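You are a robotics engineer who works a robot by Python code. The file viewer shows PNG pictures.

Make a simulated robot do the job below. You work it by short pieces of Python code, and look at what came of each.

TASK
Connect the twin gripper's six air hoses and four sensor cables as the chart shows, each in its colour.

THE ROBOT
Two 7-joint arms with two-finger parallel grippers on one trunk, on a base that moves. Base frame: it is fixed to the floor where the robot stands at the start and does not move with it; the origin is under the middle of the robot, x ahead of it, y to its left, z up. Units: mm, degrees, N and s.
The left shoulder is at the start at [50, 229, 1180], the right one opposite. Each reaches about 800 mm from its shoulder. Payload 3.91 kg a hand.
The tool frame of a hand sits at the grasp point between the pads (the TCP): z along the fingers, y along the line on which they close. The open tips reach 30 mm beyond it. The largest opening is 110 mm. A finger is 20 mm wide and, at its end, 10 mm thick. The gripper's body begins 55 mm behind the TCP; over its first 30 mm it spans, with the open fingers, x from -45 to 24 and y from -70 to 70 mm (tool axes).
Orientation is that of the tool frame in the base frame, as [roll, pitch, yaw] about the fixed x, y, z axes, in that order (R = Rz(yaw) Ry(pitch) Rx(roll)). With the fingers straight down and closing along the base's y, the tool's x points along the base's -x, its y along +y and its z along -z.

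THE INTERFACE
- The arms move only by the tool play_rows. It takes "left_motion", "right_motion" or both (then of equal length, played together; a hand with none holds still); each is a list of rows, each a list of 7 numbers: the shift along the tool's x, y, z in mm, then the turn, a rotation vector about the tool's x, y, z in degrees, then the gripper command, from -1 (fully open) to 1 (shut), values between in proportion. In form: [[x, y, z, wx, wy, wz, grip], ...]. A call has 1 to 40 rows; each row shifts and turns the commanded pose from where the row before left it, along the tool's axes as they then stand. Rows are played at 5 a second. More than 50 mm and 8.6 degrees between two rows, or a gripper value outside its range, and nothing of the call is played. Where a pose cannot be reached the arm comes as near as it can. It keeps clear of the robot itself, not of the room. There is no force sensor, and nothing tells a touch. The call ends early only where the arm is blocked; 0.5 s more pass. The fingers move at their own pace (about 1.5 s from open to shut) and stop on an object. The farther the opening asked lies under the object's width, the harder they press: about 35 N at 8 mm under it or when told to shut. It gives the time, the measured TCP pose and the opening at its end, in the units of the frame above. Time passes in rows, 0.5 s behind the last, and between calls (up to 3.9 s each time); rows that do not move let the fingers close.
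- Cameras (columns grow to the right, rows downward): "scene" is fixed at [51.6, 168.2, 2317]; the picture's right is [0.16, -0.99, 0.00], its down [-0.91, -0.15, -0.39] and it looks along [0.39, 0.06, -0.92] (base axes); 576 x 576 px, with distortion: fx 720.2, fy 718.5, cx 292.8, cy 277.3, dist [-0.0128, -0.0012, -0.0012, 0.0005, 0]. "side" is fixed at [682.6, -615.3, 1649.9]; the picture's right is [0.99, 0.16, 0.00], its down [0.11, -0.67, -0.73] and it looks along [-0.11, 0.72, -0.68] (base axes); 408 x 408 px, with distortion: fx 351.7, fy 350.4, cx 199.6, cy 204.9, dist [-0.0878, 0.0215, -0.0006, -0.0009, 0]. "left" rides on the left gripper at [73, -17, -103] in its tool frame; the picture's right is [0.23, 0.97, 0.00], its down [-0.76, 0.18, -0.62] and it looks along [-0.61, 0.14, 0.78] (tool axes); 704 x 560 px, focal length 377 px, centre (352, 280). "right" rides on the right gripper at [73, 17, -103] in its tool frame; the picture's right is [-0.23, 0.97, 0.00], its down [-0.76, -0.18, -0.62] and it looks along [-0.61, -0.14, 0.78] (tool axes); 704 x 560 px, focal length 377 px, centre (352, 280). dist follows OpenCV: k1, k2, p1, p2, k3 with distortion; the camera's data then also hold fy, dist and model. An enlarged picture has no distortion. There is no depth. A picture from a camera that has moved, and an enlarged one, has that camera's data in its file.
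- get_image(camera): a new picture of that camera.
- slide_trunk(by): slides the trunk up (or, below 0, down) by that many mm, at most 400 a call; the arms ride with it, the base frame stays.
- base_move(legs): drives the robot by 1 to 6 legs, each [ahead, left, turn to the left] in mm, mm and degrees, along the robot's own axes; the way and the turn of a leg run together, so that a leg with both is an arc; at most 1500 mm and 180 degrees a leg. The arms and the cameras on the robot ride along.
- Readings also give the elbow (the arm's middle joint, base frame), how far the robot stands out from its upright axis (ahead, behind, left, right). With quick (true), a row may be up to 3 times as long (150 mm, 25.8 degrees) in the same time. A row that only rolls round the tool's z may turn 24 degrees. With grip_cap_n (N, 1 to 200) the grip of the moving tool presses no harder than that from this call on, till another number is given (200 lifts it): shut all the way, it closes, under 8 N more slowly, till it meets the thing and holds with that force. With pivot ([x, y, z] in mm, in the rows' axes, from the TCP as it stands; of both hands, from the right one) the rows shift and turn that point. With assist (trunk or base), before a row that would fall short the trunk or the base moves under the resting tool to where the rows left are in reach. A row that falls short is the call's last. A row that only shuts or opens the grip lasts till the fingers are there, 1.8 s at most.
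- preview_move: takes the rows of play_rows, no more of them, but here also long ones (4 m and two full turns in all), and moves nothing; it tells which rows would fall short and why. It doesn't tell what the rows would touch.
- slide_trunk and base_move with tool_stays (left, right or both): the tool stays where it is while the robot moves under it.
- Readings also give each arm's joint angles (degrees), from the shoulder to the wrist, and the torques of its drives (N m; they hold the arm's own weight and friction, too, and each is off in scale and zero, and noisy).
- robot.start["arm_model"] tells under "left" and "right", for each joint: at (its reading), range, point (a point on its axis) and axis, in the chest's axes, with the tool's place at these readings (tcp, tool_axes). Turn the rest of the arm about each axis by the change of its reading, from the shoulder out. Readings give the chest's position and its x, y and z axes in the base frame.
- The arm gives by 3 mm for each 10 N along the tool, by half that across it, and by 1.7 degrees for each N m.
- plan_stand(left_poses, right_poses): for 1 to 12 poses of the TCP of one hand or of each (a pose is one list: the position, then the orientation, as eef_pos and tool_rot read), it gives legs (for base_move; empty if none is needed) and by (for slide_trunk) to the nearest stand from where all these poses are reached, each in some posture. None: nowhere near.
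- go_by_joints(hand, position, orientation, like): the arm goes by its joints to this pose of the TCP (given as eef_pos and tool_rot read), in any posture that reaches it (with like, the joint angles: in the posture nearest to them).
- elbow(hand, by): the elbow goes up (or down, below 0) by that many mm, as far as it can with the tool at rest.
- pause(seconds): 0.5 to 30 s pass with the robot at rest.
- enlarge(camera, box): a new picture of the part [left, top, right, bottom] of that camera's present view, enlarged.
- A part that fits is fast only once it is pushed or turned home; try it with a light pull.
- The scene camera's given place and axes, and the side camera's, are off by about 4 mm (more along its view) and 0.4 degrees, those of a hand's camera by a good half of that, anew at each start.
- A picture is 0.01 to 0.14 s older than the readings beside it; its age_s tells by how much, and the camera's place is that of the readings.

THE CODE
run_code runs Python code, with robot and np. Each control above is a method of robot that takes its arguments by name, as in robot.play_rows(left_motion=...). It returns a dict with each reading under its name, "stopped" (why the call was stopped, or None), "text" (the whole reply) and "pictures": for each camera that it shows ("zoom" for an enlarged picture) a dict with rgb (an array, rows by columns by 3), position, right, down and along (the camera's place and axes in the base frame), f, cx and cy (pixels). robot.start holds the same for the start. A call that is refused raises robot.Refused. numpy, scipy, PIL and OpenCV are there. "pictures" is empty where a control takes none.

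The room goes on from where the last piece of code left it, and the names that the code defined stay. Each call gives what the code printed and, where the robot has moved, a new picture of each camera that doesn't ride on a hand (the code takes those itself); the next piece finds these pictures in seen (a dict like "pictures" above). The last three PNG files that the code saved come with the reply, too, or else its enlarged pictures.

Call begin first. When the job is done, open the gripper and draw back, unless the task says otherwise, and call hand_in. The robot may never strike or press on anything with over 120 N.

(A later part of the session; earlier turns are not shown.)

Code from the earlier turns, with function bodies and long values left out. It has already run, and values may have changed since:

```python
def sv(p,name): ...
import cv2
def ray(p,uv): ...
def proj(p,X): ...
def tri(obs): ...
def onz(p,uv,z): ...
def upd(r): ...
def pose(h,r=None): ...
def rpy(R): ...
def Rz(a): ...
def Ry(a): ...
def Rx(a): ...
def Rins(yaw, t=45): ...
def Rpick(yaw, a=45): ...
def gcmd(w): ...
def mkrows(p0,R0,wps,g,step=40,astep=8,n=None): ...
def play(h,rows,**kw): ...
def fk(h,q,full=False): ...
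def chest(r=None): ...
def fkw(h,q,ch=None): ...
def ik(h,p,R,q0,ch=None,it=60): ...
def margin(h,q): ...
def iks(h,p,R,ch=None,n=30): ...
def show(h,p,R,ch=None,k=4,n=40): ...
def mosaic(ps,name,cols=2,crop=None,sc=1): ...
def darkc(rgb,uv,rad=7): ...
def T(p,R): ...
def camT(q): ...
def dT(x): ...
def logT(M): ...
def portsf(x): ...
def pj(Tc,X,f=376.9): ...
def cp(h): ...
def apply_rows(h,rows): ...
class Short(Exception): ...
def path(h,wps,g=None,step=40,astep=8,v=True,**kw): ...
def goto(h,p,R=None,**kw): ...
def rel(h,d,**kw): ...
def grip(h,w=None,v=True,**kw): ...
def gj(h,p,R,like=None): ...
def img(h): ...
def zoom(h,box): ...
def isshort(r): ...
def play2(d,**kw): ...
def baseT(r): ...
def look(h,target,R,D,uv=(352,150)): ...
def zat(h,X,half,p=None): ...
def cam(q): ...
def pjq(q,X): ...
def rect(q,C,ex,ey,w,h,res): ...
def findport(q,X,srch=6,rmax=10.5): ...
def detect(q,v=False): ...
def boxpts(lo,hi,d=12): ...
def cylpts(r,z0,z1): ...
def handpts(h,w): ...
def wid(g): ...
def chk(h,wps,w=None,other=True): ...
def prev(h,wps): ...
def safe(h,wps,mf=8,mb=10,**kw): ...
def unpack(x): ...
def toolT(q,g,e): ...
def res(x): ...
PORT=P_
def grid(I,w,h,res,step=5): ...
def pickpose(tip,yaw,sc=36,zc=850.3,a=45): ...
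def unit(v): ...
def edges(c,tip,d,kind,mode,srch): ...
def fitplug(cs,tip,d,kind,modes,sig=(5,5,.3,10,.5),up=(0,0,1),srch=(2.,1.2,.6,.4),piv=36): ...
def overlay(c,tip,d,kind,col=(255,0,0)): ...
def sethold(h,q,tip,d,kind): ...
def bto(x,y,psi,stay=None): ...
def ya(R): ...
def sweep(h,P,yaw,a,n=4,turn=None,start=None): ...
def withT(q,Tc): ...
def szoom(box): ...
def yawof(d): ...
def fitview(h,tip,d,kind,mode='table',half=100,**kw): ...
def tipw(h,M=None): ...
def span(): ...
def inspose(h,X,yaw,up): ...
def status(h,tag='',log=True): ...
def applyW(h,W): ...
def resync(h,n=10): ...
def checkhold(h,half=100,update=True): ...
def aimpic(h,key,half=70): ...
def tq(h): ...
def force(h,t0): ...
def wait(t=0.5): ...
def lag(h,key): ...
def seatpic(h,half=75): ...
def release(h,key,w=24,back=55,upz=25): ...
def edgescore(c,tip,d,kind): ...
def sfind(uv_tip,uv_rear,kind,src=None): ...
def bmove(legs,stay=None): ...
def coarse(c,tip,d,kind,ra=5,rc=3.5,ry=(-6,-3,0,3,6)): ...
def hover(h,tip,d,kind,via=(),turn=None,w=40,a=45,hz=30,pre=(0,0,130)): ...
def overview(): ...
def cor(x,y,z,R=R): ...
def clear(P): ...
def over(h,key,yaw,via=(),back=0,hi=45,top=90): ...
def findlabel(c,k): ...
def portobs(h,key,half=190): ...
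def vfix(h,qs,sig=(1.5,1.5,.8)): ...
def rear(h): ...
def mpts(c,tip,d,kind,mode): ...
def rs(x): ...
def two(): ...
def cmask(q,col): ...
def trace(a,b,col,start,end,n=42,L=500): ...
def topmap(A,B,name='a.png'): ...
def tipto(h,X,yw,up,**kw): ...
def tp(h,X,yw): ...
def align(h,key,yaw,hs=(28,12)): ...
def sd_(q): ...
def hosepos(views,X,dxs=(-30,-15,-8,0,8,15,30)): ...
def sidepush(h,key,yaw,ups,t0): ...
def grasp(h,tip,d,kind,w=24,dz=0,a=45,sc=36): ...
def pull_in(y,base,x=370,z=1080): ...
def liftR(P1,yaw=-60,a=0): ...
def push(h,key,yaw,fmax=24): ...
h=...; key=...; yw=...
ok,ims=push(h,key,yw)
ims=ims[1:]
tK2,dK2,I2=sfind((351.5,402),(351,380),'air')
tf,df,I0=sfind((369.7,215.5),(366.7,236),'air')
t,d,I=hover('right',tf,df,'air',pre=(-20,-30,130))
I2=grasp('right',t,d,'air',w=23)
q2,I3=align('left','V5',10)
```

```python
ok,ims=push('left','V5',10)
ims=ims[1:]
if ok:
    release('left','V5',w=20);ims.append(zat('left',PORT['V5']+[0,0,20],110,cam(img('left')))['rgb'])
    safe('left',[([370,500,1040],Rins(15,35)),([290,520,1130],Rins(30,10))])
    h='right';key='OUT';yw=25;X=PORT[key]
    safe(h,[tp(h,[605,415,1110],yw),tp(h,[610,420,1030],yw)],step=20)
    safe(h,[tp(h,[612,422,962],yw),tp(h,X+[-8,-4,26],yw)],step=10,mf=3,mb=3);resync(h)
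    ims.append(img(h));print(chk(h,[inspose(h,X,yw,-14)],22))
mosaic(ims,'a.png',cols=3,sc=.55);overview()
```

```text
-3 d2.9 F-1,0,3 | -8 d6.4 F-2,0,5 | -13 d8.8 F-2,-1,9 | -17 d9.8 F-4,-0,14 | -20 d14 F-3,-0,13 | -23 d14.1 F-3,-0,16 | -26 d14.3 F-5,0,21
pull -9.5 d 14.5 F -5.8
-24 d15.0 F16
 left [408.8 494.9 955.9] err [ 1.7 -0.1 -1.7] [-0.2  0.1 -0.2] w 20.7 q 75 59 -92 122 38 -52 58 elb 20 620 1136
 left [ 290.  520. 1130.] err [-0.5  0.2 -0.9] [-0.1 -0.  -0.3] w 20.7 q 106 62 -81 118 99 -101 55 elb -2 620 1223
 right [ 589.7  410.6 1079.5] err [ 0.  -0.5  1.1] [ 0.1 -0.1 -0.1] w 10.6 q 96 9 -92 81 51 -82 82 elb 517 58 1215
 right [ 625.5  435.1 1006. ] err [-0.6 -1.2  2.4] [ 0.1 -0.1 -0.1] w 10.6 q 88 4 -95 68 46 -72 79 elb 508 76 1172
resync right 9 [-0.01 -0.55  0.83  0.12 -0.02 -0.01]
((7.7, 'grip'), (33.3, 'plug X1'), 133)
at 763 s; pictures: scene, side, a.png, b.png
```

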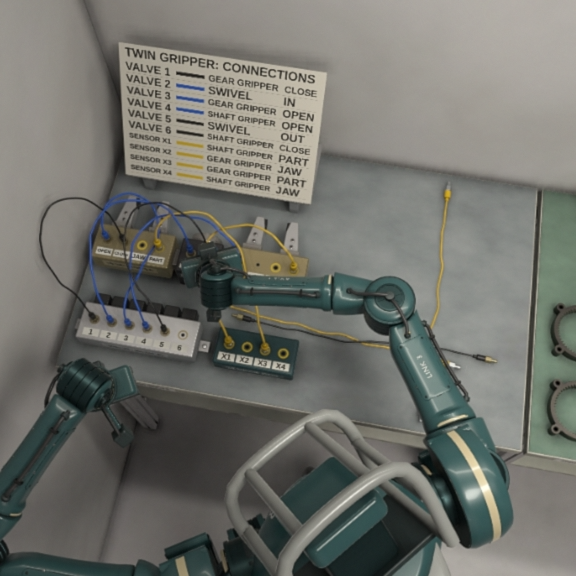

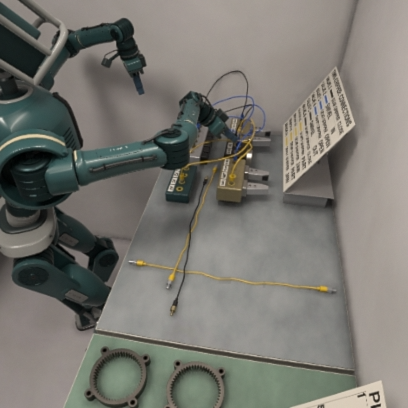

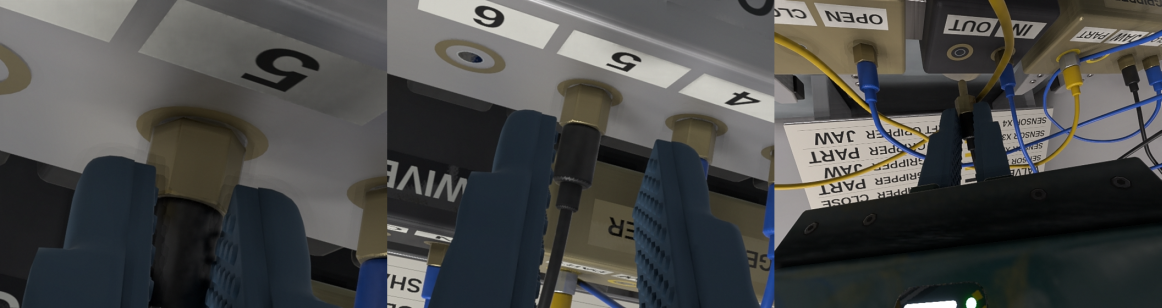

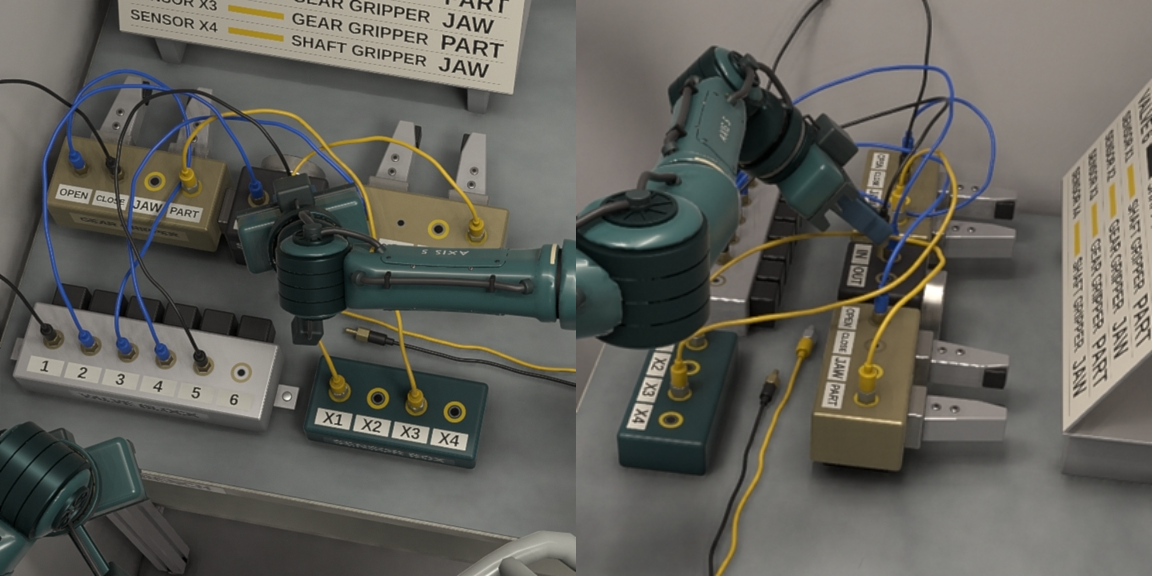

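```python
q2,I=align(h,key,yw,(24,12))
mosaic([q2,I],'a.png',sc=.6)
```

```text
hold check free [-2.7  -0.7   7.7  -0.2  -3.24] 0.019 tied [ 0.07  0.01  0.01 -0.26  0.08] 0.119
vfix ['LOUT', 'OUT LOUT'] [ 0.46 -0.52  0.45] sd [0.75 0.28 0.49] cost 0.5
vfix ['LOUT'] [-0.03  0.06 -0.03] sd [0.51 0.24 0.37] cost 0.0
at 767 s; pictures: scene, side, a.png
```

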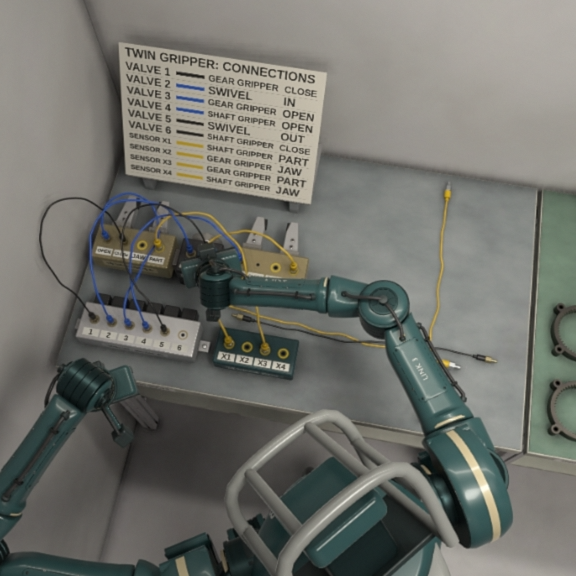

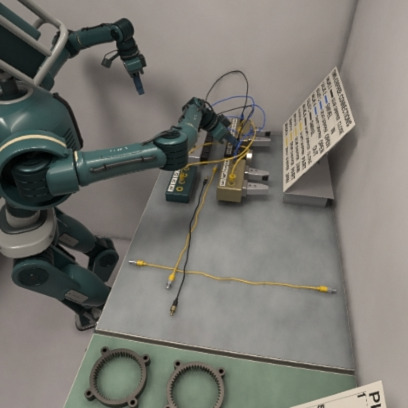

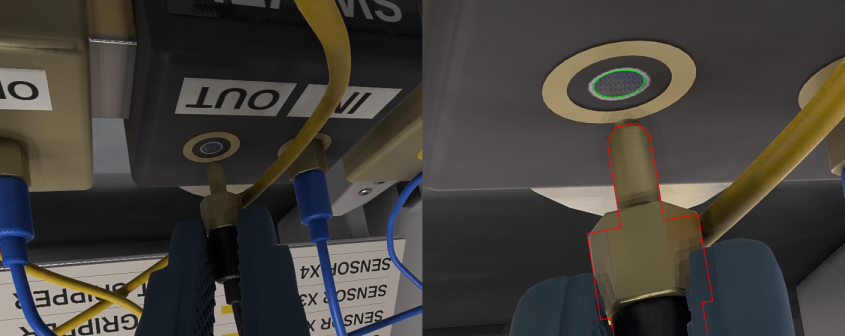

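```python
ok,ims=push(h,key,yw)
ims=ims[1:]
if ok:
    release(h,key,w=20,back=40,upz=35);ims.append(zat(h,PORT[key]+[0,0,20],130,cam(img(h)))['rgb'])
    P,R=cp(h);safe(h,[(P+[-5,-8,50],R),(P+[-10,-20,140],R)],step=15,mf=3,mb=3)
    safe(h,[([590,250,1160],Rins(45,30)),([570,100,1150],Rins(50,25))])
mosaic(ims,'a.png',cols=2,sc=.5);overview()
```

```text
-3 d3.6 F1,1,2 | -8 d7.7 F2,1,4 | -13 d7.9 F2,-0,8 | -17 d10.7 F0,-1,12 | -20 d13.7 F2,0,10 | -23 d13.9 F-1,-2,15 | -26 d14 F-0,-2,20
pull -11 d 13.9 F -3.6
-24 d14.9 F16
 right [597.1 422.5 999.5] err [ 0.1  0.1 -1.5] [-0.2 -0.1 -0.3] w 19.5 q 88 6 -97 76 45 -76 85 elb 510 72 1172
 right [ 587.1  402.5 1139.5] err [-0.7 -1.  -0.7] [-0.1 -0.   0. ] w 19.5 q 101 9 -88 81 56 -86 78 elb 516 52 1238
 right [ 570.  100. 1150.] err [-1.  -0.4 -0.5] [ 0.  -0.3  0. ] w 19.5 q 102 66 -74 122 93 -90 38 elb 502 -242 1213
at 785 s; pictures: scene, side, a.png, b.png
```

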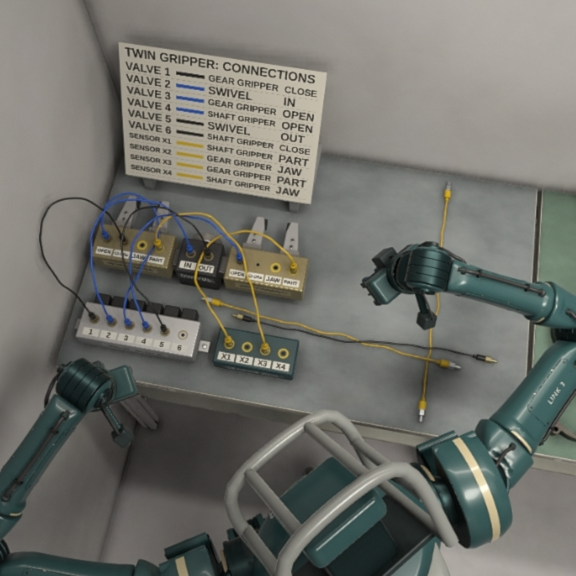

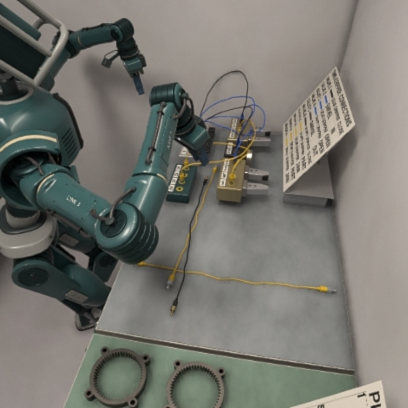

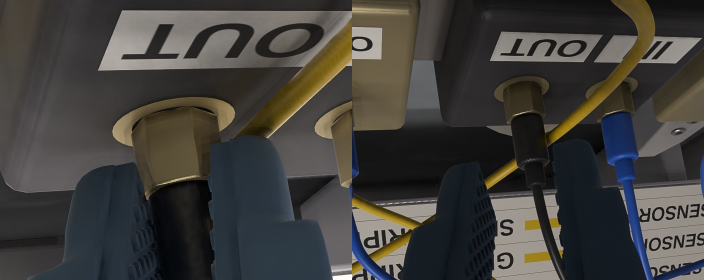

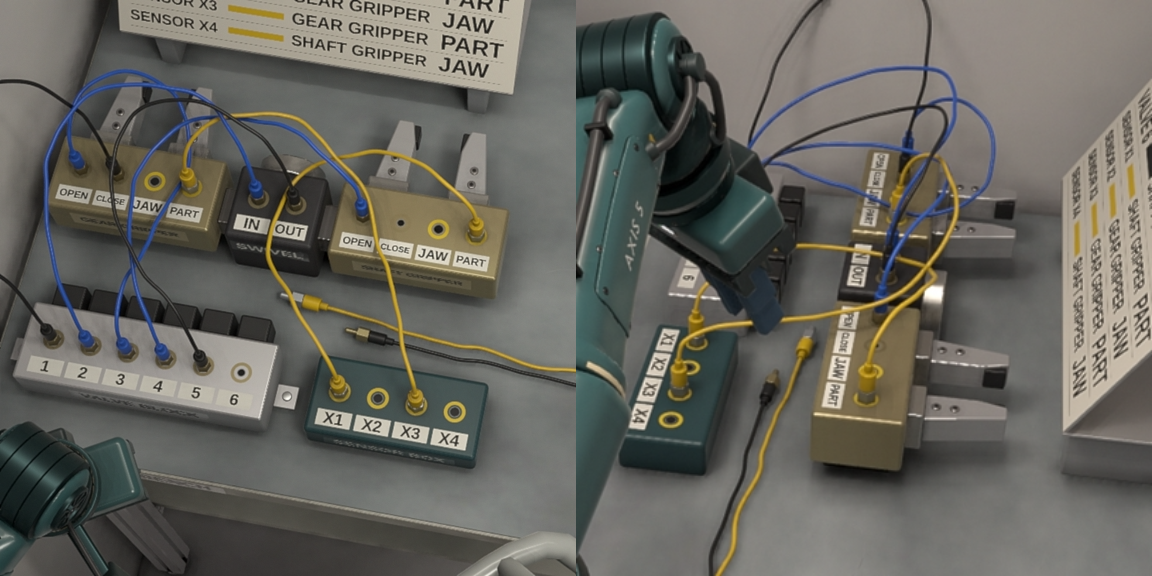

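```python
tK3,dK3,I1=sfind((497,361),(475,357),'air')
t,d,I=hover('right',tK3,dK3,'air',pre=(20,0,140))
I2=grasp('right',t,d,'air',w=23)
mosaic([I1,I,I2],'a.png',cols=3,sc=.45)
```

```text
plug [ 541.7 -185.2  856.2] -98.5 score 34 res 0.14
 right [ 569.1 -135.6 1018.6] err [ 0.9 -0.9 -0.6] [ 0.2  0.2 -0.2] w 39.6 q 130 69 -142 116 88 -116 -11 elb 478 -268 1249
 right [ 549.1 -135.6  948.6] err [ 1.3 -1.6 -2. ] [ 0.1  0.1 -0.1] w 39.6 q 113 69 -137 117 82 -108 -4 elb 492 -261 1219
 right [ 549.1 -135.6  908.6] err [ 0.2 -1.7 -2.1] [ 0.1  0.1 -0.1] w 39.6 q 102 67 -133 114 79 -104 -2 elb 499 -248 1197
resync right 10 [ 0.06 -0.45 -1.32  0.11 -0.07 -0.02]
hover fit [ 544.6 -185.3  856.2] -95.0 moved [ 2.9 -0.   0. ] res 0.086 free z -1.5
fit [ 544.3 -185.5  856.2] yaw -94.7 x [ 0.26 -0.52  0.    0.29 -0.04] res 0.045 58
fit [ 544.7 -186.   856.2] yaw -94.9 x [ 0.48  0.62  0.   -0.21 -0.  ] res 0.039 58
 free z 0.1
right width 10.7
fit [ 544.  -186.5  856.1] yaw -94.9 x [ 0.5  -0.12 -0.01 -0.19 -0.09] res 0.052 26
hold right [20.28  0.25 52.02] [0.71 0.   0.71]
at 793 s; pictures: scene, side, a.png
```

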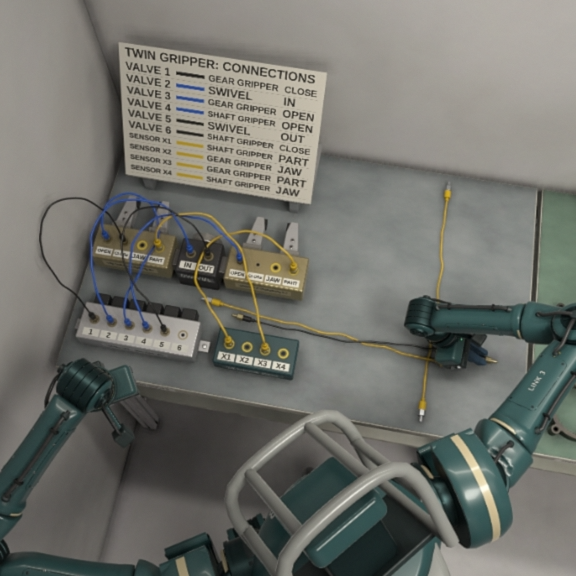

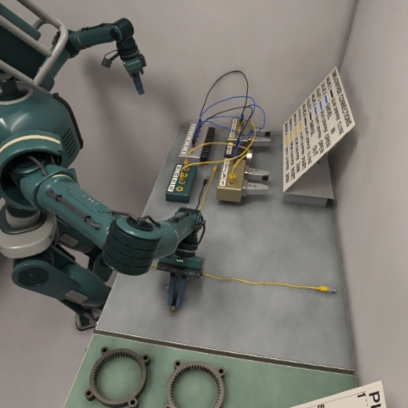

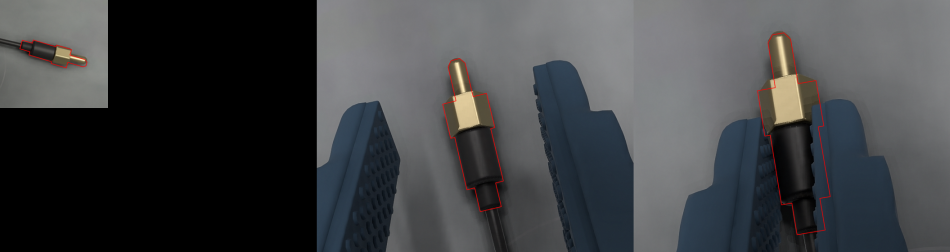

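```python
P,R=cp('right')
safe('right',[(P+[0,-5,45],R),([520,-190,980],Rpick(-100,25))],mf=0,step=20)
bto(50,-20,5,'right')
safe('right',[([480,-300,990],Rpick(-100,20)),([430,-400,980],Rpick(-105,20))],step=15)
sv(szoom([270,270,470,470]),'b.png')
```

```text
right [ 520. -190.  980.] err [ 0.6  0.1 -0.1] [-0.1 -0.1  0.1] w 10.7 q 112 101 -116 130 75 -113 -21 elb 368 -360 1157
base [44.3, -20.4, 5.1] z 1178.2 out [525.0, 295.0, 558.0, 449.0] []
 left [ 426.7  273.2 1130. ] err [ 0.1  0.1 -0.9] [ 0.  -0.1  0.1] w 20.7 q 106 62 -81 118 99 -101 55 elb 208 491 1228
 right [ 520. -190.  980.] err [0.3 1.4 0.2] [0.2 0.1 0.3] w 10.7 q 100 33 -108 96 92 -101 -14 elb 401 -369 1219
 right [ 430. -400.  980.] err [ 0.5  0.7 -1. ] [ 0.3 -0.3  0.2] w 10.7 q 104 79 -110 120 80 -100 -30 elb 226 -537 1193
at 803 s; pictures: scene, side, b.png
```

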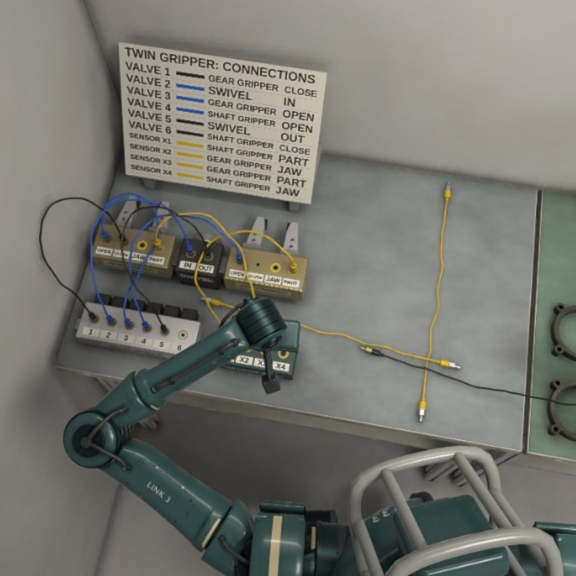

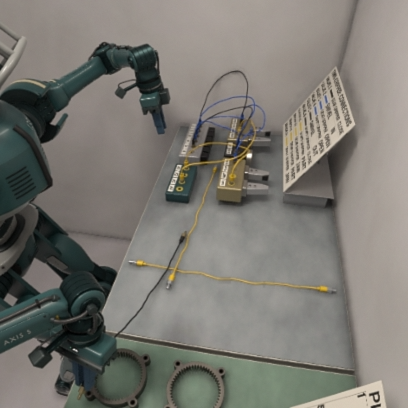

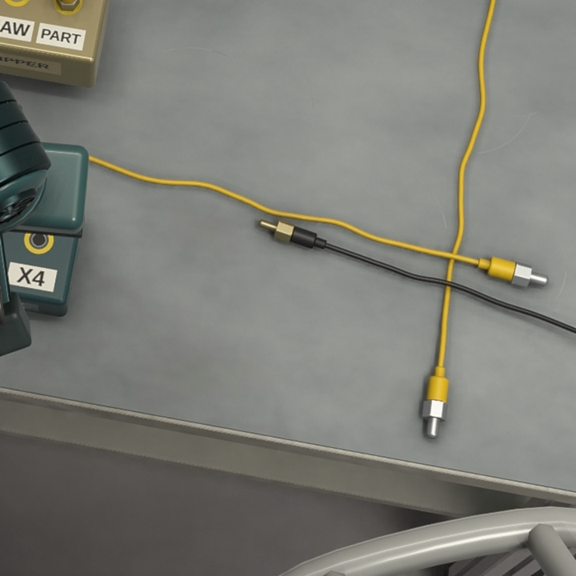

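```python
safe('right',[([360,-380,990],Rpick(-110,15)),([335,-420,990],Rpick(-115,15))],step=15)
q=szoom([330,310,450,430]);sv({'rgb':cv2.resize(q['rgb'],(480,480))},'b.png')
```

```text
right [ 335. -420.  990.] err [ 1.1  1.2 -1.6] [-0.2 -0.1  0.3] w 10.7 q 105 100 -105 135 82 -106 -26 elb 116 -554 1163
at 806 s; pictures: scene, side, b.png
```

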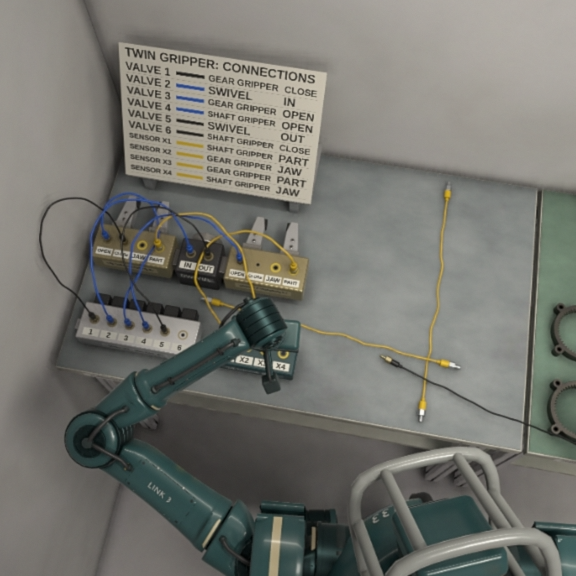

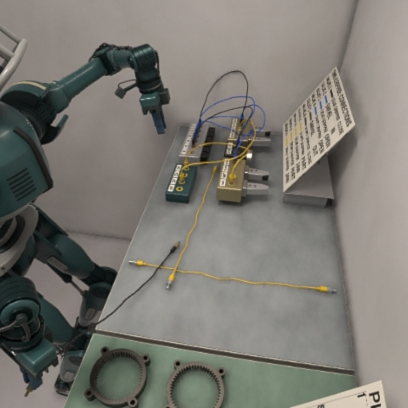

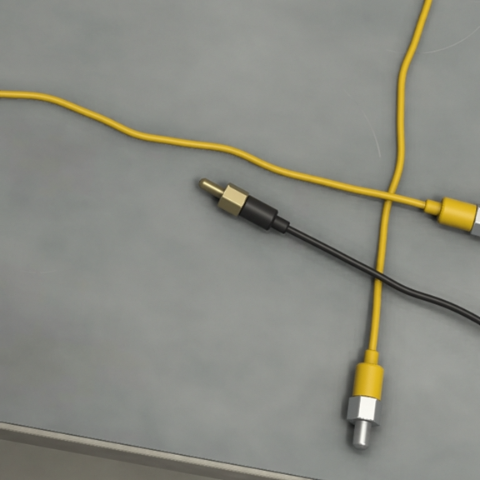

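```python
tK3,dK3,I1=sfind((380.3,355),(401.5,366.5),'air')
bto(35,-150,0,'right')
t,d,I=hover('left',tK3,dK3,'air',pre=(0,20,140),turn=-1,w=40)
I2=grasp('left',t,d,'air',w=21)
mosaic([I1,I,I2],'a.png',cols=3,sc=.45)
```

```text
plug [518.5  59.7 856.2] 69.5 score 39 res 0.1
base [33.7, -150.9, 0.2] z 1181.4 out [438.0, 295.0, 559.0, 560.0] []
 left [ 438.8  110.7 1130. ] err [ 0.8 -0.9 -1.5] [-0.  -0.   0.1] w 20.7 q 105 62 -81 118 99 -100 56 elb 239 344 1230
 right [ 335. -420.  990.] err [ 2.1  0.6 -1.3] [0.3 0.2 0.5] w 10.7 q 104 64 -107 135 92 -97 4 elb 238 -649 1212
 left [ 501.    32.7 1018.6] err [-0.4 -0.7 -0.3] [ 0.2 -0.1  0.3] w 40.4 q 112 18 -121 104 82 -101 -31 elb 365 162 1282
 left [501.   12.7 948.6] err [ 0.1 -1.2 -0.4] [ 0.1 -0.1  0.3] w 40.4 q 104 13 -125 98 78 -97 -26 elb 384 132 1237
 left [501.   12.7 908.6] err [ 0.1 -1.1 -0.8] [ 0.3 -0.   0.4] w 40.4 q 98 11 -127 96 75 -95 -24 elb 393 122 1214
resync left 4 [ 0.29 -0.76 -0.68  0.09 -0.04  0.24]
hover fit [516.7  59.6 856.2] 72.2 moved [-1.8 -0.1  0. ] res 0.155 free z -3.19
fit [518.1  59.4 856.1] yaw 70.1 x [ 0.24 -0.12 -0.02 -2.08 -0.08] res 0.083 58
fit [518.4  59.8 856. ] yaw 70.0 x [ 0.54 -0.05 -0.03 -0.1  -0.09] res 0.044 58
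 free z -0.83
left width 10.3
fit [517.8  60.  856.1] yaw 70.4 x [-0.02  0.31 -0.01  0.29 -0.07] res 0.041 26
hold left [19.92 -0.49 51.72] [ 0.71 -0.01  0.71]
at 819 s; pictures: scene, side, a.png
```

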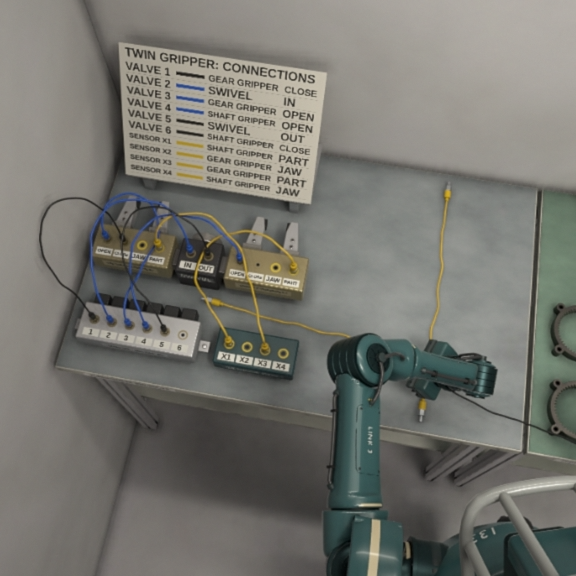

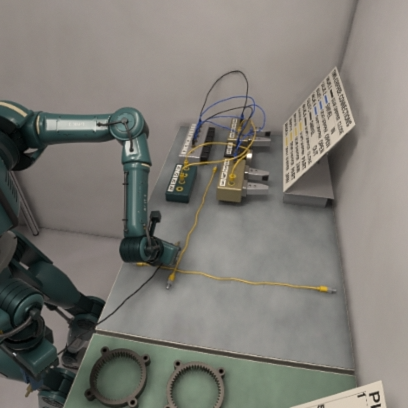

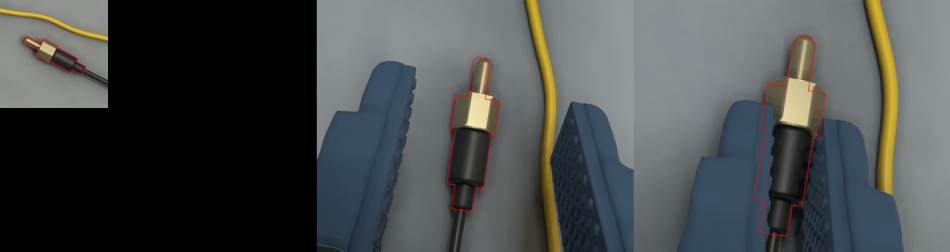

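```python
P,R=cp('left');P0=P+[-3,-5,40]
safe('left',[(P0,R),(np.array([480,-30,1060.]),Rpick(75,15))],mf=0,step=25);print(span())
safe('right',[([420,-400,1100],Rpick(-125,-5))],step=25);print(span())
safe('right',[([560,-330,1170],Rpick(-130,-35))],step=25);print(span())
safe('left',sweep('left',[480,-10,1180],190,-35,turn=1),step=25);print(span())
bto(80,95,31)
safe('right',[([600,230,1170],Rins(50,40))],step=25);print(span())
safe('left',[([430,460,1120],Rins(10,40))],step=25);print(span())
over('left','V6',10)
q2,I3=align('left','V6',10)
mosaic([q2,I3],'a.png',cols=2,sc=.5)
```

```text
left [ 480.  -30. 1060.] err [0.3 2.1 0.4] [-0.2  0.1 -0.1] w 10.3 q 111 26 -105 102 100 -94 -34 elb 355 201 1282
398
 right [ 420. -400. 1100.] err [ 2.9 -0.7  0.1] [0.2 0.3 0.3] w 10.7 q 111 64 -93 118 106 -94 0 elb 233 -646 1237
350
 right [ 560. -330. 1170.] err [ 2.1  1.2 -1.6] [0.2 0.1 0.6] w 10.7 q 108 52 -89 98 106 -69 -4 elb 280 -612 1246
314
 left [ 480.  -10. 1180.] err [-0.7  1.1  0.1] [-0.3 -0.2 -0.2] w 10.3 q 131 39 -104 119 88 -84 88 elb 280 261 1342
315
base [77.7, 91.0, 31.3] z 1180.7 out [561.0, 295.0, 472.0, 526.0] []
 left [ 390.1  441.3 1180. ] err [-1.2 -0.4 -0.1] [-0.3 -0.1 -0.3] w 10.3 q 131 39 -104 120 88 -84 88 elb 81 569 1344
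 right [ 623.6  208.4 1170. ] err [ 0.2  2.3 -0.8] [0.2 0.2 0.6] w 10.7 q 108 52 -89 98 106 -69 -4 elb 529 -177 1246
 right [ 600.  230. 1170.] err [-0.1  2.9 -2.3] [ 0.4 -0.   0.6] w 10.7 q 115 48 -95 112 81 -68 48 elb 527 -162 1274
294
 left [ 430.  460. 1120.] err [-1.2  1.2  1.5] [ 0.  -0.2 -0.6] w 10.3 q 119 49 -107 120 76 -60 56 elb 56 604 1280
275
 left [ 462.1  467.3 1036.1] err [-0.9  0.9 -1.1] [-0.4 -0.1 -0.3] w 10.3 q 106 46 -112 118 53 -51 68 elb 87 611 1244
 left [462.1 467.3 991.1] err [-0.2  0.2  1.2] [-0.4 -0.1 -0.3] w 10.3 q 101 45 -114 117 45 -49 72 elb 95 610 1217
resync left 4 [-0.56  0.11  0.43 -0.25 -0.15 -0.35]
seat clearance ((7.0, 'plug V5'), (56.7, 'plug X1'), 222)
span 313
hold check free [-2.19  0.49  6.84  0.42 -3.09] 0.024 tied [0.26 0.02 0.01 0.26 0.04] 0.099
vfix ['LV5 V6 LV6', 'LV5 V6 LV6'] [-0.31 -0.05 -0.11] sd [0.32 0.13 0.22] cost 2.2
vfix ['LV5 V6 LV6'] [-0.31 -0.02 -0.58] sd [0.34 0.14 0.21] cost 0.9
at 842 s; pictures: scene, side, a.png
```

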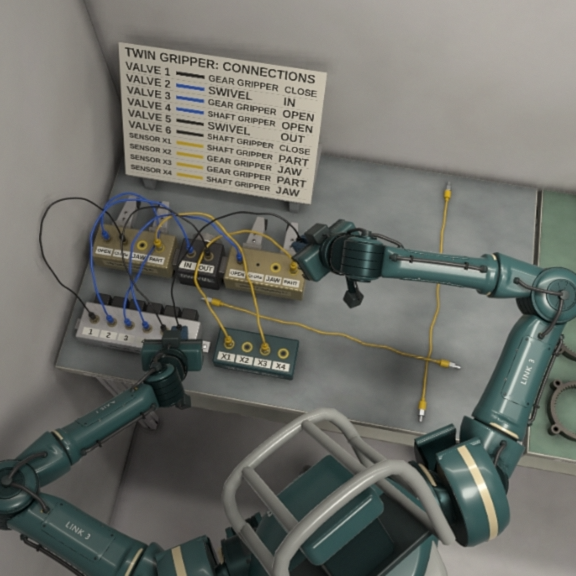

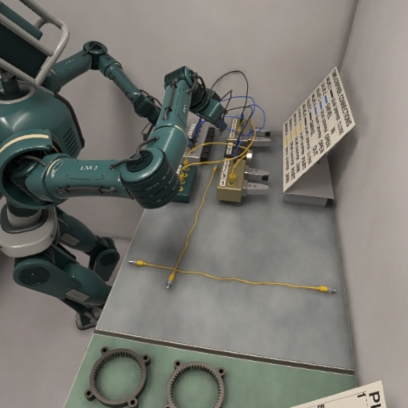

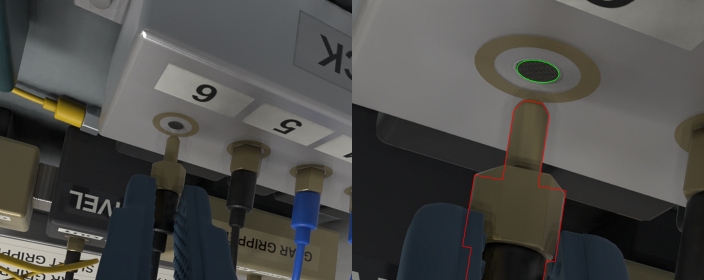

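```python
ok,ims=push('left','V6',10)
ims=ims[1:]
if ok:
    release('left','V6',w=20);ims.append(zat('left',PORT['V6']+[0,0,20],110,cam(img('left')))['rgb'])
    safe('left',[([370,470,1040],Rins(15,35)),([290,520,1130],Rins(30,10))])
    h='right';key='SC';yw=30;X=PORT[key]
    safe(h,[tp(h,[605,305,1110],yw),tp(h,[610,310,1030],yw)],step=20)
    safe(h,[tp(h,[612,312,962],yw),tp(h,X+[-8,-4,26],yw)],step=10,mf=3,mb=3);resync(h)
    ims.append(img(h));print(chk(h,[inspose(h,X,yw,-14)],22))
mosaic(ims,'a.png',cols=3,sc=.55)
```

```text
-3 d2.7 F-1,-0,1 | -8 d5.3 F-1,0,5 | -13 d7.9 F-1,0,7 | -17 d9.9 F-1,0,12 | -20 d13.3 F-3,0,11 | -23 d13.6 F-3,0,14 | -26 d13.8 F-3,1,18
pull -11 d 13.0 F -4.7
-24 d13.2 F14
 left [408.  457.2 955.8] err [-0.2  0.6  0.8] [0.  0.1 0.1] w 20.2 q 94 51 -115 127 32 -53 78 elb 63 623 1190
 left [ 290.  520. 1130.] err [ 0.9  1.6 -0.9] [-0.2 -0.  -0. ] w 20.2 q 127 62 -106 118 105 -91 54 elb -18 613 1277
 right [ 590.7  298.8 1081.2] err [-0.4  3.6 -1.1] [0.1 0.3 0.8] w 10.7 q 107 30 -104 109 57 -73 87 elb 542 -57 1261
 right [ 624.3  326.3 1007.6] err [-1.5  4.  -0.3] [0.1 0.3 0.8] w 10.7 q 98 25 -108 98 49 -65 88 elb 548 -24 1217
resync right 4 [-1.43  3.67 -0.82  0.2   0.18  0.66]
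((9.3, 'grip'), (28.8, 'plug X3'), 216)
at 862 s; pictures: scene, side, a.png
```

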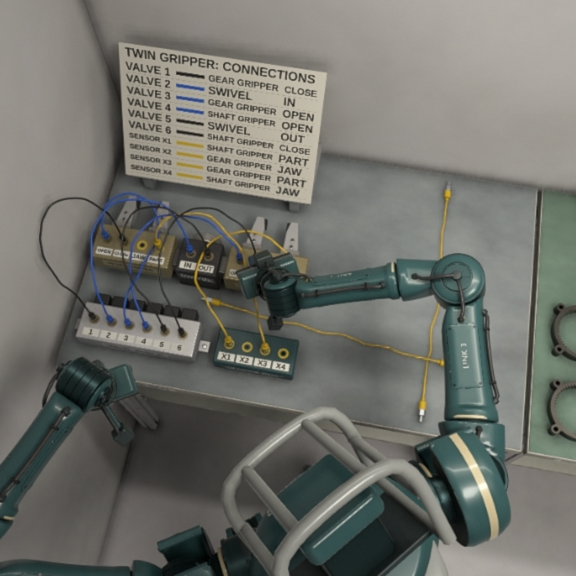

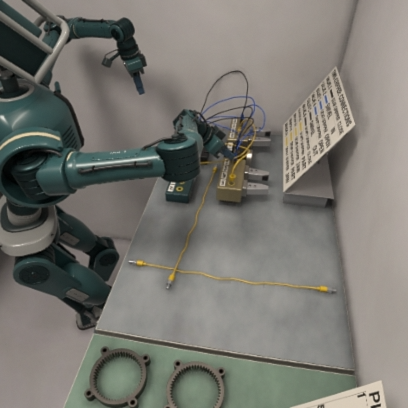

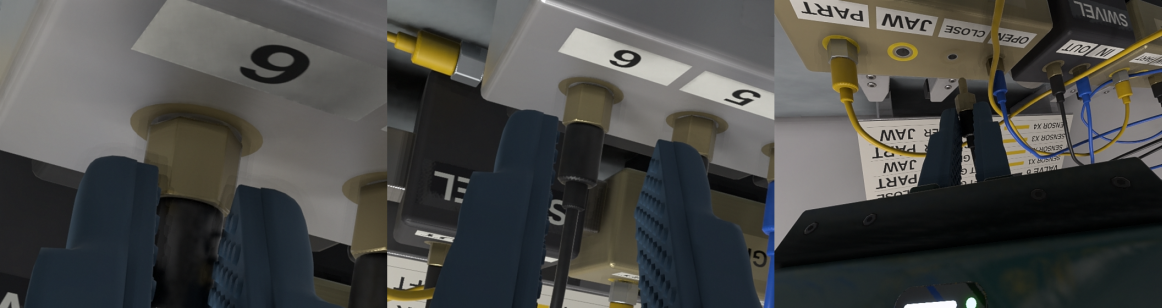

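```python
q2,I=align(h,key,yw,(24,12))
ok,ims=push(h,key,yw)
ims=[I]+ims[1:]
if ok:
    release(h,key,w=20,back=40,upz=35);ims.append(zat(h,PORT[key]+[0,0,20],130,cam(img(h)))['rgb'])
    P,R=cp(h);safe(h,[(P+[-5,-8,50],R),(P+[-10,-20,140],R)],step=15,mf=3,mb=3)
    safe(h,[([590,170,1150],Rins(50,25))])
mosaic(ims,'a.png',cols=3,sc=.45);overview()
tY4,dY4,I1=sfind((461.5,367),(438,361),'sen')
```

```text
hold check free [-1.13 -0.26  3.13 -0.37 -1.03] 0.04 tied [ 0.07 -0.03  0.01 -0.26  0.07] 0.068
vfix ['LSO SC LSC SJ', 'SC LSC SJ LSJ'] [-0.4   0.09 -1.17] sd [0.22 0.08 0.16] cost 2.3
vfix ['SC LSC SJ LSJ'] [-0.12  0.15  0.28] sd [0.24 0.08 0.17] cost 1.0
-3 d3.1 F2,2,2 | -8 d5.9 F2,2,5 | -13 d9.5 F-0,1,8 | -17 d10 F-1,-0,12 | -20 d14.9 F-1,-0,12 | -23 d15.2 F-1,-1,15 | -26 d13.8 F-1,-1,21
pull -9.5 d 15.0 F -6.0
-24 d15.3 F18
 right [ 597.5  310.6 1001.2] err [-1.  -1.2  0.3] [ 0.2 -0.2  0.2] w 19.6 q 97 28 -108 106 45 -71 92 elb 545 -37 1219
 right [ 587.5  290.6 1141.2] err [-0.4 -2.  -0.1] [ 0.1 -0.1  0.1] w 19.6 q 112 32 -98 109 64 -79 81 elb 536 -70 1281
 right [ 590.  170. 1150.] err [-2.2 -1.6 -2. ] [-0.1 -0.   0.4] w 19.6 q 114 54 -92 112 94 -81 40 elb 522 -186 1260
plug [ 517.9 -110.6  857.3] -97.0 score 42 res 0.03
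at 884 s; pictures: scene, side, a.png, b.png
```

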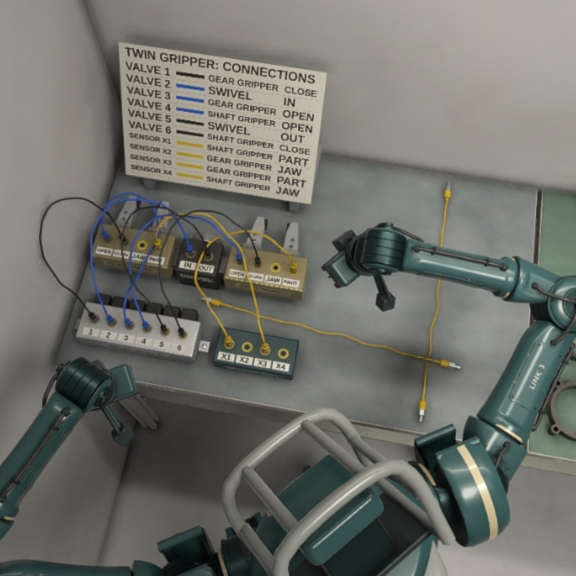

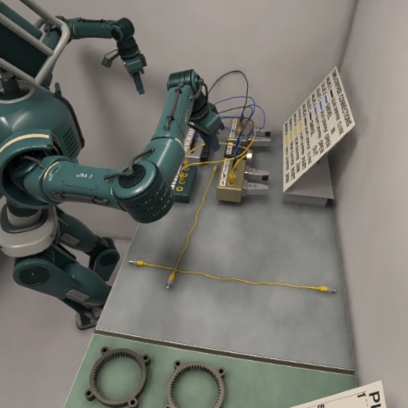

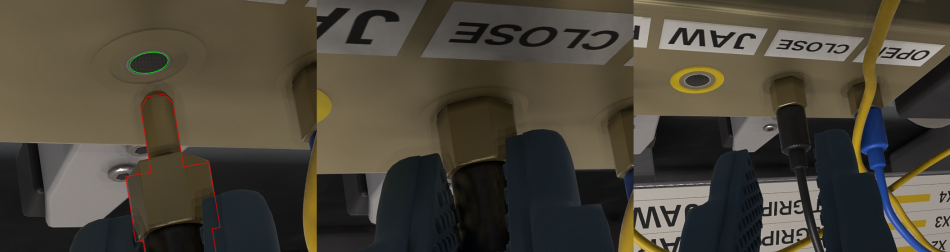

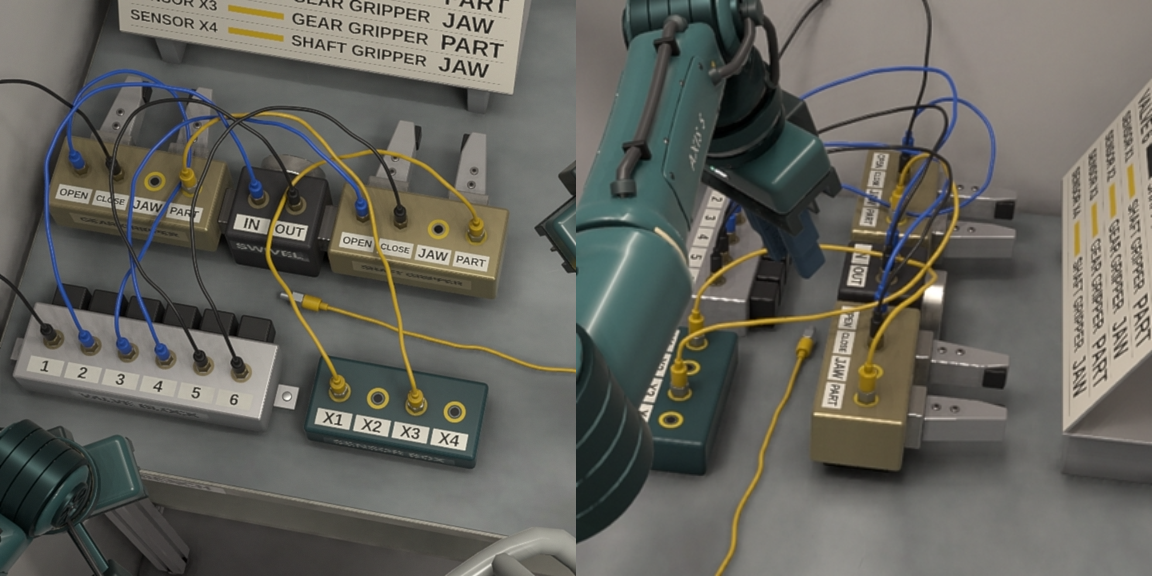

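```python
P,R=pickpose(tY4,yawof(dY4))
for b in[(80,91,31,1181),(80,120,35,1181),(80,120,35,1270),(50,100,10,1270),(0,100,0,1270)]:
    print(b);show('right',P+[0,0,40],R,(np.array([b[0],b[1],b[3]],float),Rz(b[2])),k=2,n=40)
print(prev('right',sweep('right',P+[20,0,100],yawof(dY4),45)+[(P,R)])[:400])
```

```text
(80, 91, 31, 1181)
right [524. -61. 919.] 15
   m 0 q [-66. 136.  32. 115.  97. -91.   8.] elb [ 534. -145. 1260.]
   m 0 q [-59. 147.  20. 115. 105. -79.   5.] elb [ 527.  -98. 1300.]
(80, 120, 35, 1181)
right [524. -61. 919.] 10
   m 2 q [-64. 121.  30. 121.  89. -97.   8.] elb [ 531. -163. 1240.]
   m 0 q [ 16. -18.  27. 121. 101. 115.  65.] elb [283.  86. 898.]
(80, 120, 35, 1270)
right [524. -61. 919.] 11
   m 6 q [  7. -17.  28. 111. 113. 109.  82.] elb [250.  60. 976.]
   m 5 q [   6.  -16.   27.  111.  -66. -110.  -97.] elb [251.  52. 973.]
(50, 100, 10, 1270)
right [524. -61. 919.] 14
   m 4 q [  74.   24. -107.   80. -111.  109.  168.] elb [ 432. -176. 1183.]
   m 4 q [  74.   24. -107.   80. -111.  109.  168.] elb [ 432. -175. 1184.]
(0, 100, 0, 1270)
right [524. -61. 919.] 8
   m 19 q [  81.   -2. -127.   48.   85.  -96.  -29.] elb [ 354. -103. 1211.]
   m 19 q [  81.   -2. -126.   48.  -96.   96.  151.] elb [ 354. -104. 1209.]
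every row is in reach
at 884 s; pictures: scene, side
```

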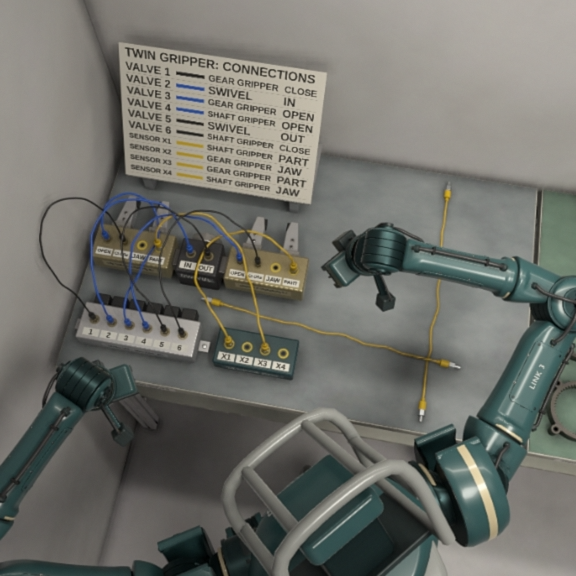

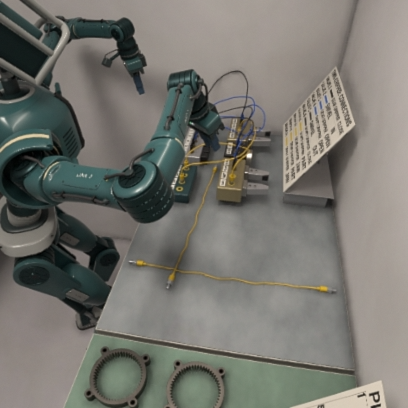

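```python
t,d,I=hover('right',tY4,dY4,'sen',pre=(20,0,100))
I2=grasp('right',t,d,'sen',w=26)
mosaic([I,I2],'a.png',cols=2,sc=.45)
P,R=cp('right')
safe('right',[(P+[0,-5,45],R),([520,-170,990],Rpick(-100,25))],mf=0,step=20)
bto(50,-20,5,'right')
safe('right',[([480,-300,1000],Rpick(-100,20)),([420,-390,990],Rpick(-105,20))],step=15)
sv({'rgb':cv2.resize(szoom([290,270,470,450])['rgb'],(480,480))},'b.png')
```

```text
right [544.  -60.8 978.6] err [ 0.2 -1.2 -2.1] [-0.1  0.2 -0. ] w 39.5 q 107 58 -125 116 92 -113 3 elb 524 -206 1220
 right [524.  -60.8 948.6] err [ 0.4 -0.1 -1.7] [ 0.1 -0.  -0.1] w 39.5 q 103 57 -126 118 91 -110 8 elb 526 -198 1210
 right [524.  -60.8 908.6] err [-0.3  0.9 -0.5] [ 0.   0.1 -0.1] w 39.5 q 98 55 -128 115 87 -104 9 elb 535 -183 1198
resync right 10 [ 0.13 -0.65 -0.8   0.15 -0.03  0.1 ]
hover fit [ 518.9 -110.8  857.3] -96.1 moved [ 1.  -0.2  0. ] res 0.115 free z 2.93
fit [ 519.2 -110.6  857.3] yaw -96.5 x [-0.22  0.54  0.02 -0.44 -0.03] res 0.08 37
fit [ 518.9 -110.9  857.3] yaw -96.3 x [ 0.32 -0.43  0.02  0.19 -0.03] res 0.111 37
 free z 2.47
right width 12.8
fit [ 518.8 -111.   857.3] yaw -96.8 x [ 0.08 -0.21 -0.01 -0.3  -0.05] res 0.061 26
hold right [20.69  0.39 50.79] [0.71 0.01 0.71]
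 right [ 520. -170.  990.] err [-1.1 -0.   0.7] [-0.1  0.1 -0. ] w 12.7 q 116 98 -118 130 78 -114 -18 elb 384 -351 1164
base [48.7, -22.9, 5.4] z 1179.2 out [527.0, 295.0, 559.0, 432.0] []
 left [ 422.2  272.6 1130. ] err [ 1.2 -0.4 -0.5] [-0.   0.1  0.1] w 20.2 q 128 62 -107 118 105 -91 54 elb 186 487 1278
 right [ 520. -170.  990.] err [0.9 2.5 1. ] [ 0.1  0.2 -0.1] w 12.8 q 103 29 -110 95 95 -100 -12 elb 407 -349 1231
 right [ 420. -390.  990.] err [ 1.7  1.8 -0.2] [ 0.   0.1 -0. ] w 12.8 q 110 79 -115 123 82 -102 -27 elb 222 -537 1197
at 904 s; pictures: scene, side, a.png, b.png
```

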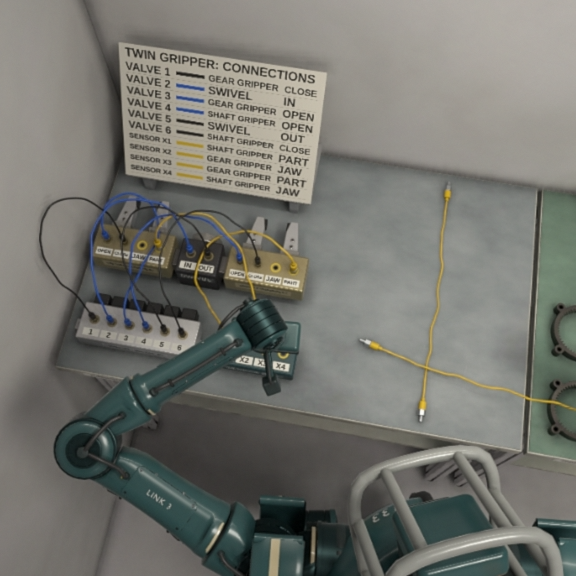

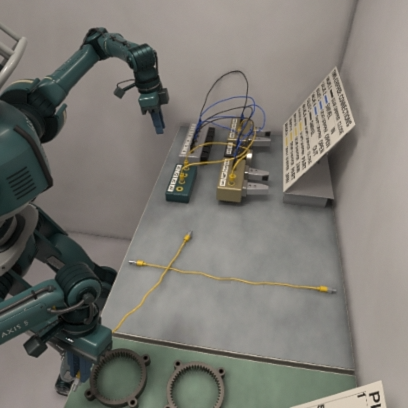

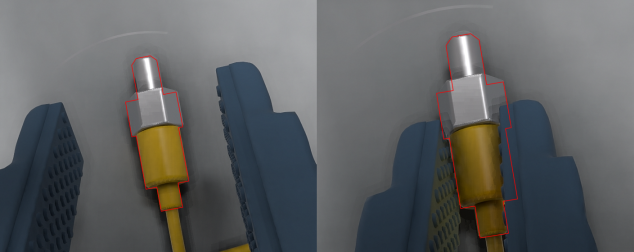

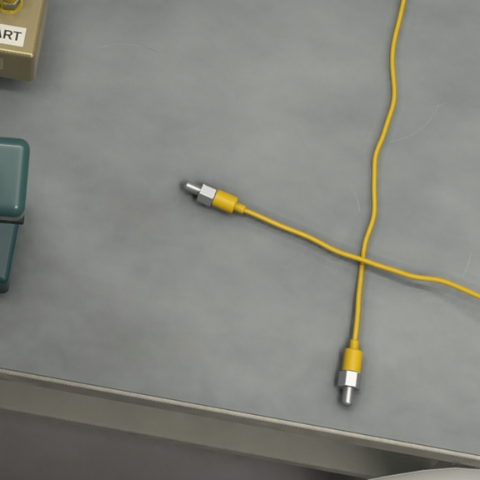

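```python
tY,dY,I1=sfind((358.3,339.4),(381.5,348.7),'sen')
bto(40,-130,0,'right')
t,d,I=hover('left',tY,dY,'sen',pre=(0,0,140),turn=-1,w=44)
I2=grasp('left',t,d,'sen',w=26)
mosaic([I,I2],'a.png',cols=2,sc=.45)
P,R=cp('left');P0=P+[-3,-8,40]
safe('left',[(P0,R),(np.array([500,0,1060.]),Rpick(80,15))],mf=0,step=25);print(span())
safe('right',[([440,-370,1100],Rpick(-125,-5))],step=25);print(span())
safe('right',[([560,-310,1200],Rpick(-130,-35))],step=25);print(span())
safe('left',sweep('left',[480,10,1220],190,-35,turn=1),step=25);print(span())
A,B=two();topmap(A,B,'b.png');mosaic([A,cv2.resize(B['rgb'],(576,576))],'c.png')
```

```text
plug [546.6 107.5 857.3] 74.6 score 45 res 0.03
base [43.8, -128.8, 0.3] z 1176.0 out [450.0, 295.0, 559.0, 520.0] []
 left [ 439.   129.3 1130. ] err [ 0.9  0.4 -0.9] [-0.1  0.1 -0.2] w 20.2 q 128 61 -107 118 106 -91 54 elb 224 364 1272
 right [ 420. -390.  990.] err [1.2 3.6 0.4] [ 0.1  0.3 -0.2] w 12.7 q 107 50 -112 118 93 -97 -9 elb 296 -582 1234
 left [ 533.3   59.1 1018.6] err [ 1.2  0.1 -0.2] [-0.1 -0.  -0.5] w 44.6 q 112 16 -123 95 84 -100 -35 elb 372 169 1279
 left [533.3  59.1 948.6] err [ 1.  -0.1 -0.3] [ 0.1 -0.  -0.1] w 44.6 q 105 14 -127 92 80 -95 -30 elb 386 161 1239
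 left [533.3  59.1 908.6] err [ 0.3 -0.2 -1.5] [-0.1  0.  -0.2] w 44.6 q 100 13 -128 90 77 -93 -29 elb 391 153 1215
resync left 4 [ 0.78 -0.13 -0.62 -0.06  0.01 -0.21]
hover fit [545.8 107.8 857.3] 75.9 moved [-0.7  0.4  0. ] res 0.069 free z 1.17
fit [545.7 107.7 857.3] yaw 75.6 x [-0.12  0.34  0.01 -0.29 -0.  ] res 0.082 37
fit [545.6 107.6 857.3] yaw 75.4 x [-0.14  0.15  0.01 -0.21 -0.01] res 0.061 37
 free z 0.56
left width 12.9
fit [545.5 107.5 857.3] yaw 75.7 x [-0.1   0.09 -0.01  0.09 -0.06] res 0.057 25
hold left [20.21 -0.15 50.36] [ 0.71 -0.    0.71]
 left [ 500.   -0. 1060.] err [ 0.8 -0.8  0.9] [ 0.   0.1 -0.1] w 12.8 q 112 26 -106 97 101 -94 -33 elb 358 220 1280
382
 right [ 440. -370. 1100.] err [ 2.5  3.1 -0.7] [ 0.1  0.4 -0.1] w 12.7 q 117 60 -100 115 108 -91 1 elb 249 -613 1251
350
 right [ 560. -310. 1200.] err [2.7 3.4 0.3] [ 0.1  0.3 -0.3] w 12.7 q 114 51 -90 96 109 -72 -3 elb 284 -588 1261
330
 left [ 480.   10. 1220.] err [ 1.4 -0.6 -1. ] [ 0.  -0.2  0.1] w 12.8 q 138 37 -105 115 96 -85 84 elb 268 271 1367
316
at 926 s; pictures: scene, side, a.png, b.png, c.png
```

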